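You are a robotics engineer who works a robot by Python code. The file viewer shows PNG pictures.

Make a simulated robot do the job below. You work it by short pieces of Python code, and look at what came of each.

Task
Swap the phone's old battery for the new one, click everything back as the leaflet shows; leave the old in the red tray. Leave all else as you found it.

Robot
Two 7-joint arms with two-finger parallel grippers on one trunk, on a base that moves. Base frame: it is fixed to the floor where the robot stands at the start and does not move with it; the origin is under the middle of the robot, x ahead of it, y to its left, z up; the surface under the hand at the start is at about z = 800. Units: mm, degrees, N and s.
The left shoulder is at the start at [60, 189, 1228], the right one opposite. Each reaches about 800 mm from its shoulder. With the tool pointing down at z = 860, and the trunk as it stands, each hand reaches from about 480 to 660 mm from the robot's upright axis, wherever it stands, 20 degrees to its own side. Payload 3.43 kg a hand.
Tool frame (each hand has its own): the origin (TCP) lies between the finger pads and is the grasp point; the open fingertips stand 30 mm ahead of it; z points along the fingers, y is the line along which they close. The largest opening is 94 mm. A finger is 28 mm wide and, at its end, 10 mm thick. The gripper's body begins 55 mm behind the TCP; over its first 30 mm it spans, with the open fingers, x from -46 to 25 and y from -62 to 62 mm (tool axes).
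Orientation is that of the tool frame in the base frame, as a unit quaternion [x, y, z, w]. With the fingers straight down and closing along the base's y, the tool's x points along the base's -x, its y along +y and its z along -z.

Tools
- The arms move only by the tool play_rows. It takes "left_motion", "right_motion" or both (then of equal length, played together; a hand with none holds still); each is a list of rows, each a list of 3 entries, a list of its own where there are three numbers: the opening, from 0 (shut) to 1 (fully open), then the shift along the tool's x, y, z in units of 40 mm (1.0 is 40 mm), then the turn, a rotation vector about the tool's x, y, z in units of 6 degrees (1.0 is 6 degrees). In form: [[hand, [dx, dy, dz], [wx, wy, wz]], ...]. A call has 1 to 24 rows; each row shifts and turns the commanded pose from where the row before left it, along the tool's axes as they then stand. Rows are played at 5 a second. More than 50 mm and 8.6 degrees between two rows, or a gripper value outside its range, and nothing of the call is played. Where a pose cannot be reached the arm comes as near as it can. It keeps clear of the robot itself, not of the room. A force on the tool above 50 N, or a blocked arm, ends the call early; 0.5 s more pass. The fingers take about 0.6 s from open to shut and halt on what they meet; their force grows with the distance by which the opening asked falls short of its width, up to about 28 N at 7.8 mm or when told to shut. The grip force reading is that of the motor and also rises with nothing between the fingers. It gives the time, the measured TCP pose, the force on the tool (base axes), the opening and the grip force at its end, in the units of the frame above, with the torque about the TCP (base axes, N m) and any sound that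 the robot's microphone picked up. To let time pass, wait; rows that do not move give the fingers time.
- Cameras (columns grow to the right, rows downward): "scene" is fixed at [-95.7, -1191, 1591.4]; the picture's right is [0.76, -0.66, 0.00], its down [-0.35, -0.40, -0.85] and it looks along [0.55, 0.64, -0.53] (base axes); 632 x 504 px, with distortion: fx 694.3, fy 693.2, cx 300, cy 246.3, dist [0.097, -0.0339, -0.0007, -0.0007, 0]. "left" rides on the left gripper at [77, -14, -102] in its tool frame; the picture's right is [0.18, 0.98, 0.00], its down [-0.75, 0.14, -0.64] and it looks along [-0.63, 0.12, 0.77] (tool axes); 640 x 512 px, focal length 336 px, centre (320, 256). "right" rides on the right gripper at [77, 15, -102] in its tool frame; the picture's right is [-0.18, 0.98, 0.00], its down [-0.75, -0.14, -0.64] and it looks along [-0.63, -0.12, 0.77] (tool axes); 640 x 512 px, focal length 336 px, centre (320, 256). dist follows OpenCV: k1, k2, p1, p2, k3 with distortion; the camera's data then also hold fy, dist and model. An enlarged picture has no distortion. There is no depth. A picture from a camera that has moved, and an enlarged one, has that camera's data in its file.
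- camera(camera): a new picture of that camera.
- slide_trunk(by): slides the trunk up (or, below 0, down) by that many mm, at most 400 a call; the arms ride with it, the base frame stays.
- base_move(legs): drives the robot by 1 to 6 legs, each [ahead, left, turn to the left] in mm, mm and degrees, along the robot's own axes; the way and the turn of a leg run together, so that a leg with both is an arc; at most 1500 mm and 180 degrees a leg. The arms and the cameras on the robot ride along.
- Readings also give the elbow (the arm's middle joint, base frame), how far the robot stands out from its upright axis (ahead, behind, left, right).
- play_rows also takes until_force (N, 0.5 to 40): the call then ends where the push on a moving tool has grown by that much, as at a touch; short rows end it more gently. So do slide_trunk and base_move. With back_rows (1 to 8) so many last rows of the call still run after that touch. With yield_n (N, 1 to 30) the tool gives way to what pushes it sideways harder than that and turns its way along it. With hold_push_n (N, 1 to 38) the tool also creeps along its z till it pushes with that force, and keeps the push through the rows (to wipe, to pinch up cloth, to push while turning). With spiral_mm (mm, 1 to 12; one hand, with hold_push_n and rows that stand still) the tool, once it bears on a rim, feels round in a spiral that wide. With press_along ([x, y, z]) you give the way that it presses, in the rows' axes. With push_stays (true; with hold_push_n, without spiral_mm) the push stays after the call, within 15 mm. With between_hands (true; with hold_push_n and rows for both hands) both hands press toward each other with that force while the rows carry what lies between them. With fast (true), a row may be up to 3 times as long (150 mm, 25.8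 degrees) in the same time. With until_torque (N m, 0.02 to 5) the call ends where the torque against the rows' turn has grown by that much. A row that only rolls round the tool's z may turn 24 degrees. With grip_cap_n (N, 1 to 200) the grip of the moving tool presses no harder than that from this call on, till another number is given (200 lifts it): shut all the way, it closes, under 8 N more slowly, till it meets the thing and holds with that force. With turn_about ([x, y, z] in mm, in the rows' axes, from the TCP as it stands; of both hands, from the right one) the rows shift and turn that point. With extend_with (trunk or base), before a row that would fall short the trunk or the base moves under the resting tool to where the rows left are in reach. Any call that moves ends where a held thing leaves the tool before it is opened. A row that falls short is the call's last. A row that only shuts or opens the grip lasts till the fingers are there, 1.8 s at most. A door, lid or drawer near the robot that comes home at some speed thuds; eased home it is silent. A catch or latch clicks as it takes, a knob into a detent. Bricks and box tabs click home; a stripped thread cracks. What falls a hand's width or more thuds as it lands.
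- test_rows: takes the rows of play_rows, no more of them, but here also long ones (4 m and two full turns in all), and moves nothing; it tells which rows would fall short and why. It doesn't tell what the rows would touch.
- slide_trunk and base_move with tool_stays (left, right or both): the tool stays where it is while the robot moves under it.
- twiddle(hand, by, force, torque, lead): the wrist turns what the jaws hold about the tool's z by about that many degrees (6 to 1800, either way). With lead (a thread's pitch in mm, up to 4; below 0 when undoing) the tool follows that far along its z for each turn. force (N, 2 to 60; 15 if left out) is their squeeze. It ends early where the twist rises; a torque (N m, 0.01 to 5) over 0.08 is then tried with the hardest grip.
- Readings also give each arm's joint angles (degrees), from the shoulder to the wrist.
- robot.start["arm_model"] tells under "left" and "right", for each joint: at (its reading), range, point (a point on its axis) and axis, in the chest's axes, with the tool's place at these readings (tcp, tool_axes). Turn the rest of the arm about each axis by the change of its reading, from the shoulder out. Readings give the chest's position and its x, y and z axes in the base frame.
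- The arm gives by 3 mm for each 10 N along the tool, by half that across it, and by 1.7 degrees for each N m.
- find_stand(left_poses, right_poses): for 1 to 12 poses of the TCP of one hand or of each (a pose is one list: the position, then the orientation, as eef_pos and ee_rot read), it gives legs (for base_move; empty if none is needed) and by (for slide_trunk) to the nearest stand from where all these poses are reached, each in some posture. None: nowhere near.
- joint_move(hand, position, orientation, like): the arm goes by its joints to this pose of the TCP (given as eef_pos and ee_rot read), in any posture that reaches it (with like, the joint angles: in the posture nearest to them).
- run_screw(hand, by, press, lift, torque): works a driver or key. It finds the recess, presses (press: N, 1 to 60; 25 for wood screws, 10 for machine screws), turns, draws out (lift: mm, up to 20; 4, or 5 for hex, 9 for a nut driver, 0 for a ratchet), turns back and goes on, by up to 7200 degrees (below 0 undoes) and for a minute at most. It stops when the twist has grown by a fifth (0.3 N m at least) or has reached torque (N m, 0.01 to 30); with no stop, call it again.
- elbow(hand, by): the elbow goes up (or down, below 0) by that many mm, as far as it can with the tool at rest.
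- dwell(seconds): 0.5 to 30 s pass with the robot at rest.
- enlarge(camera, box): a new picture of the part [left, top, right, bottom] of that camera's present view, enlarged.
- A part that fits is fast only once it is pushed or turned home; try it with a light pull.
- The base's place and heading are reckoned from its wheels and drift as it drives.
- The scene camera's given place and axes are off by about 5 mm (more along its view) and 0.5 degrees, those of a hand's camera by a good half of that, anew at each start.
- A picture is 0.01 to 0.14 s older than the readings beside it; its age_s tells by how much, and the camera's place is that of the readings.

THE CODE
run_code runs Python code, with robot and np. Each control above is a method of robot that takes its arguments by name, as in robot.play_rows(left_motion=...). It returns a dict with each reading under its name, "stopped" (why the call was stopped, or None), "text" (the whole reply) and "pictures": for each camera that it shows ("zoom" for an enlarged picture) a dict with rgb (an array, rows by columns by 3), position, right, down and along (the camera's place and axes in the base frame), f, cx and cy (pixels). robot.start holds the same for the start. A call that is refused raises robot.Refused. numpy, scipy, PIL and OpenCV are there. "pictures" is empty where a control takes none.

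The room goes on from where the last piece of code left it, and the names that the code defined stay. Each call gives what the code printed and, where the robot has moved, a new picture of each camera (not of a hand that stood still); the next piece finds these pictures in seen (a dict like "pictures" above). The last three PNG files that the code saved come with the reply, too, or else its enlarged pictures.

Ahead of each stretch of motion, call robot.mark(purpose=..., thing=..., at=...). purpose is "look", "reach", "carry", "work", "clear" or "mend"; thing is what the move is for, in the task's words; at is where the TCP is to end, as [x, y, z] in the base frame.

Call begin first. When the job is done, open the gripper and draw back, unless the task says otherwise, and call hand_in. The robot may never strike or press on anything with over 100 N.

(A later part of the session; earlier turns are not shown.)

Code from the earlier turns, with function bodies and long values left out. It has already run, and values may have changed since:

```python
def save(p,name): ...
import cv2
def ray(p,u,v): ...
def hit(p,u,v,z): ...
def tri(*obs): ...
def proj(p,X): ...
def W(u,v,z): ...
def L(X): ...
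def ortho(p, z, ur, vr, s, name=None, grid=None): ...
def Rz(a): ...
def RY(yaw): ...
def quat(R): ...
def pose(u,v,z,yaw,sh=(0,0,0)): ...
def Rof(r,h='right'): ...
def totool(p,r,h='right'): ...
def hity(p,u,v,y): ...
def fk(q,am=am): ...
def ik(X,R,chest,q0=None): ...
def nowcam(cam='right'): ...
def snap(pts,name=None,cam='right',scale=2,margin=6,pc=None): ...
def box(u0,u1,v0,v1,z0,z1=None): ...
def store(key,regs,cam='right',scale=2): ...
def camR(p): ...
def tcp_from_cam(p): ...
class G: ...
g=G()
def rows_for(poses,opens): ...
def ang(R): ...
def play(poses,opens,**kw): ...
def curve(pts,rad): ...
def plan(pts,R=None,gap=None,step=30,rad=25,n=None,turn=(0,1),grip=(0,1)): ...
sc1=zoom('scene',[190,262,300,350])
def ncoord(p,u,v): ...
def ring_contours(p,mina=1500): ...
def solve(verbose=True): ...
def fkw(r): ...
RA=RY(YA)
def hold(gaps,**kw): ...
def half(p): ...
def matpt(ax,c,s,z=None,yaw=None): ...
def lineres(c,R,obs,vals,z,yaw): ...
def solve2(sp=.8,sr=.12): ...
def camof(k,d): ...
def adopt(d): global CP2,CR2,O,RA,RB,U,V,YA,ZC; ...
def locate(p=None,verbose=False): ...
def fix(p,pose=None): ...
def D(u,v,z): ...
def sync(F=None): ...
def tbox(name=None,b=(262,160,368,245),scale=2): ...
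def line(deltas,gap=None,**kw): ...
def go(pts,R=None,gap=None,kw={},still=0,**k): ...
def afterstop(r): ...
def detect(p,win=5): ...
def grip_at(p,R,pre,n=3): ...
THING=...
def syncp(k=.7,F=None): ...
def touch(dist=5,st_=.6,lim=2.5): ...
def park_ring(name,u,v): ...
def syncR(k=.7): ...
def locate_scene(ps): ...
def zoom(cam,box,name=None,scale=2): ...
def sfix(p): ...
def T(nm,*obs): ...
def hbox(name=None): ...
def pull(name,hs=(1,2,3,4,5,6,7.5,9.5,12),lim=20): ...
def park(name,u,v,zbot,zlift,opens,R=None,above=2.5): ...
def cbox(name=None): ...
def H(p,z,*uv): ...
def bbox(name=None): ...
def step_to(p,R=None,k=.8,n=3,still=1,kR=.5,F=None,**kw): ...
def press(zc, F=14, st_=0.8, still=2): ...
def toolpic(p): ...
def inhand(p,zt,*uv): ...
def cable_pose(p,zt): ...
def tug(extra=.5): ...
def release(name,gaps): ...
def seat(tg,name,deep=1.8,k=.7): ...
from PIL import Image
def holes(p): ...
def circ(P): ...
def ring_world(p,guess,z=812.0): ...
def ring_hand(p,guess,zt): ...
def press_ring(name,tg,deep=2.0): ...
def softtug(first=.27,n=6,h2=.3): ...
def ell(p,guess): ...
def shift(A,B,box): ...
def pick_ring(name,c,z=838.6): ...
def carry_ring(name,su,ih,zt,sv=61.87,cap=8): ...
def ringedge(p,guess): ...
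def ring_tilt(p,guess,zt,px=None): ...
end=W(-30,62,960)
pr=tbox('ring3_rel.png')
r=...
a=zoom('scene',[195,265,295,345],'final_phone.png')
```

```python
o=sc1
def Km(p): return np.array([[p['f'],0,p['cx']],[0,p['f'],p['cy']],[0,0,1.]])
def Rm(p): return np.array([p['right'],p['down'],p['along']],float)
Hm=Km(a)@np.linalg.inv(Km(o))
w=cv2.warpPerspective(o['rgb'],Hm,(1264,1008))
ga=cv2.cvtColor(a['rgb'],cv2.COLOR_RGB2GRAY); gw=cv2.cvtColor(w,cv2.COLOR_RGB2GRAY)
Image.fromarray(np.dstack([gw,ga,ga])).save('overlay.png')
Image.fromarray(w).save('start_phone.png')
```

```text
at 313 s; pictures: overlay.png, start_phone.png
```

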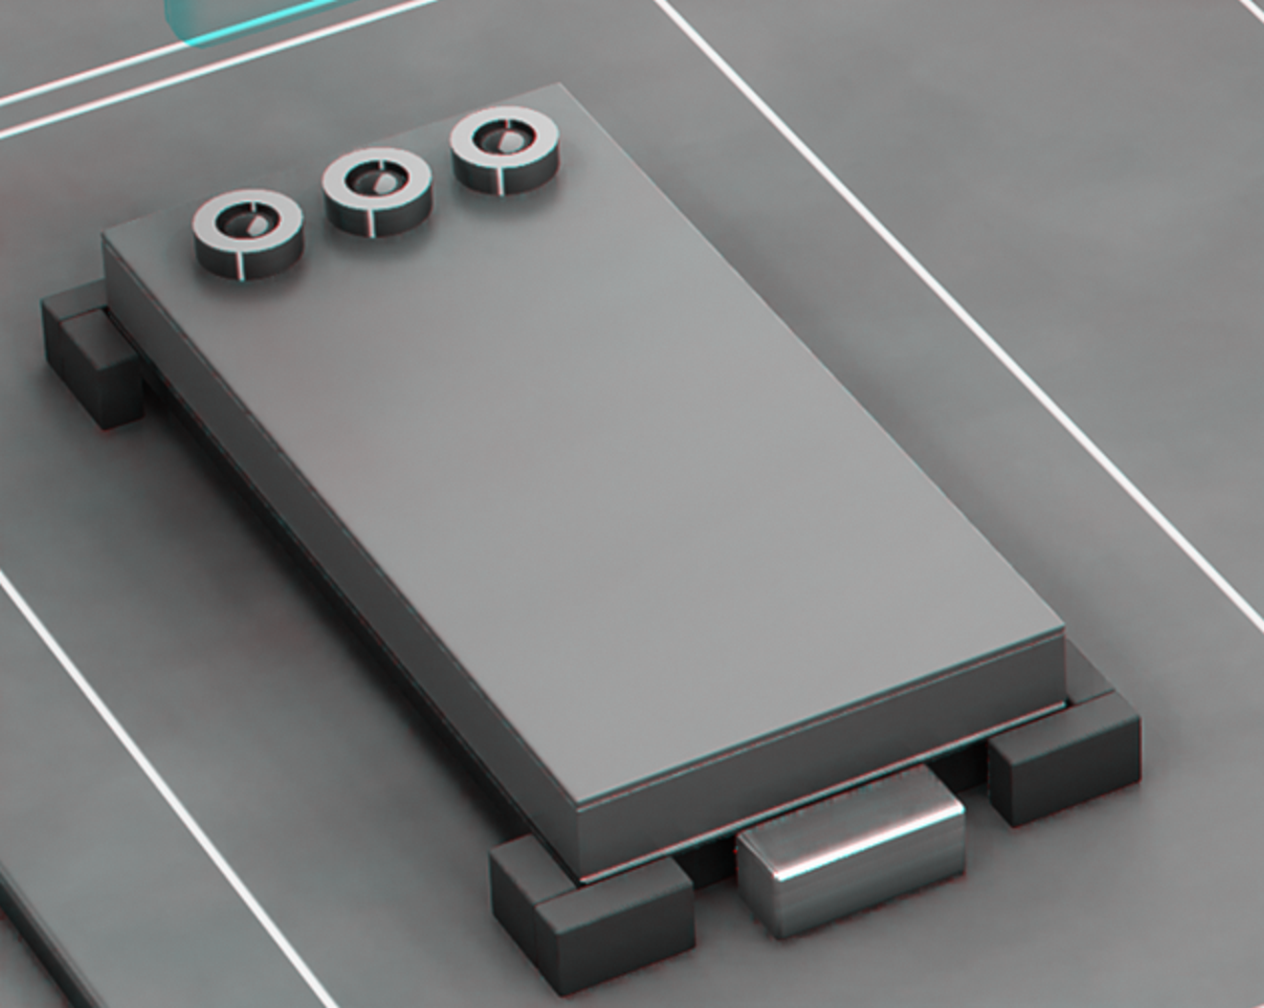

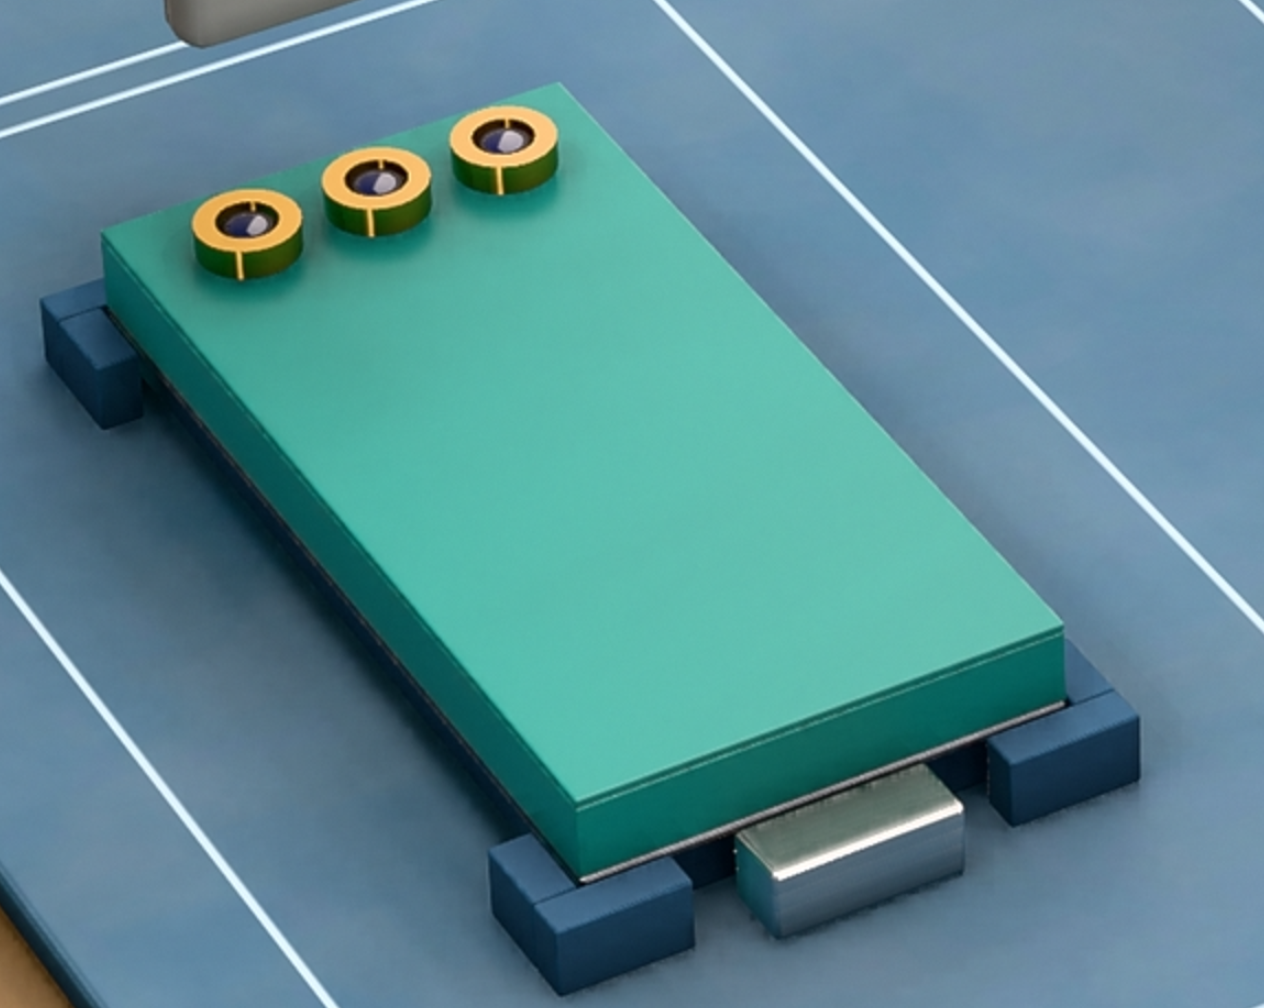

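Request:
hand_in()

```text
Handed in.
```

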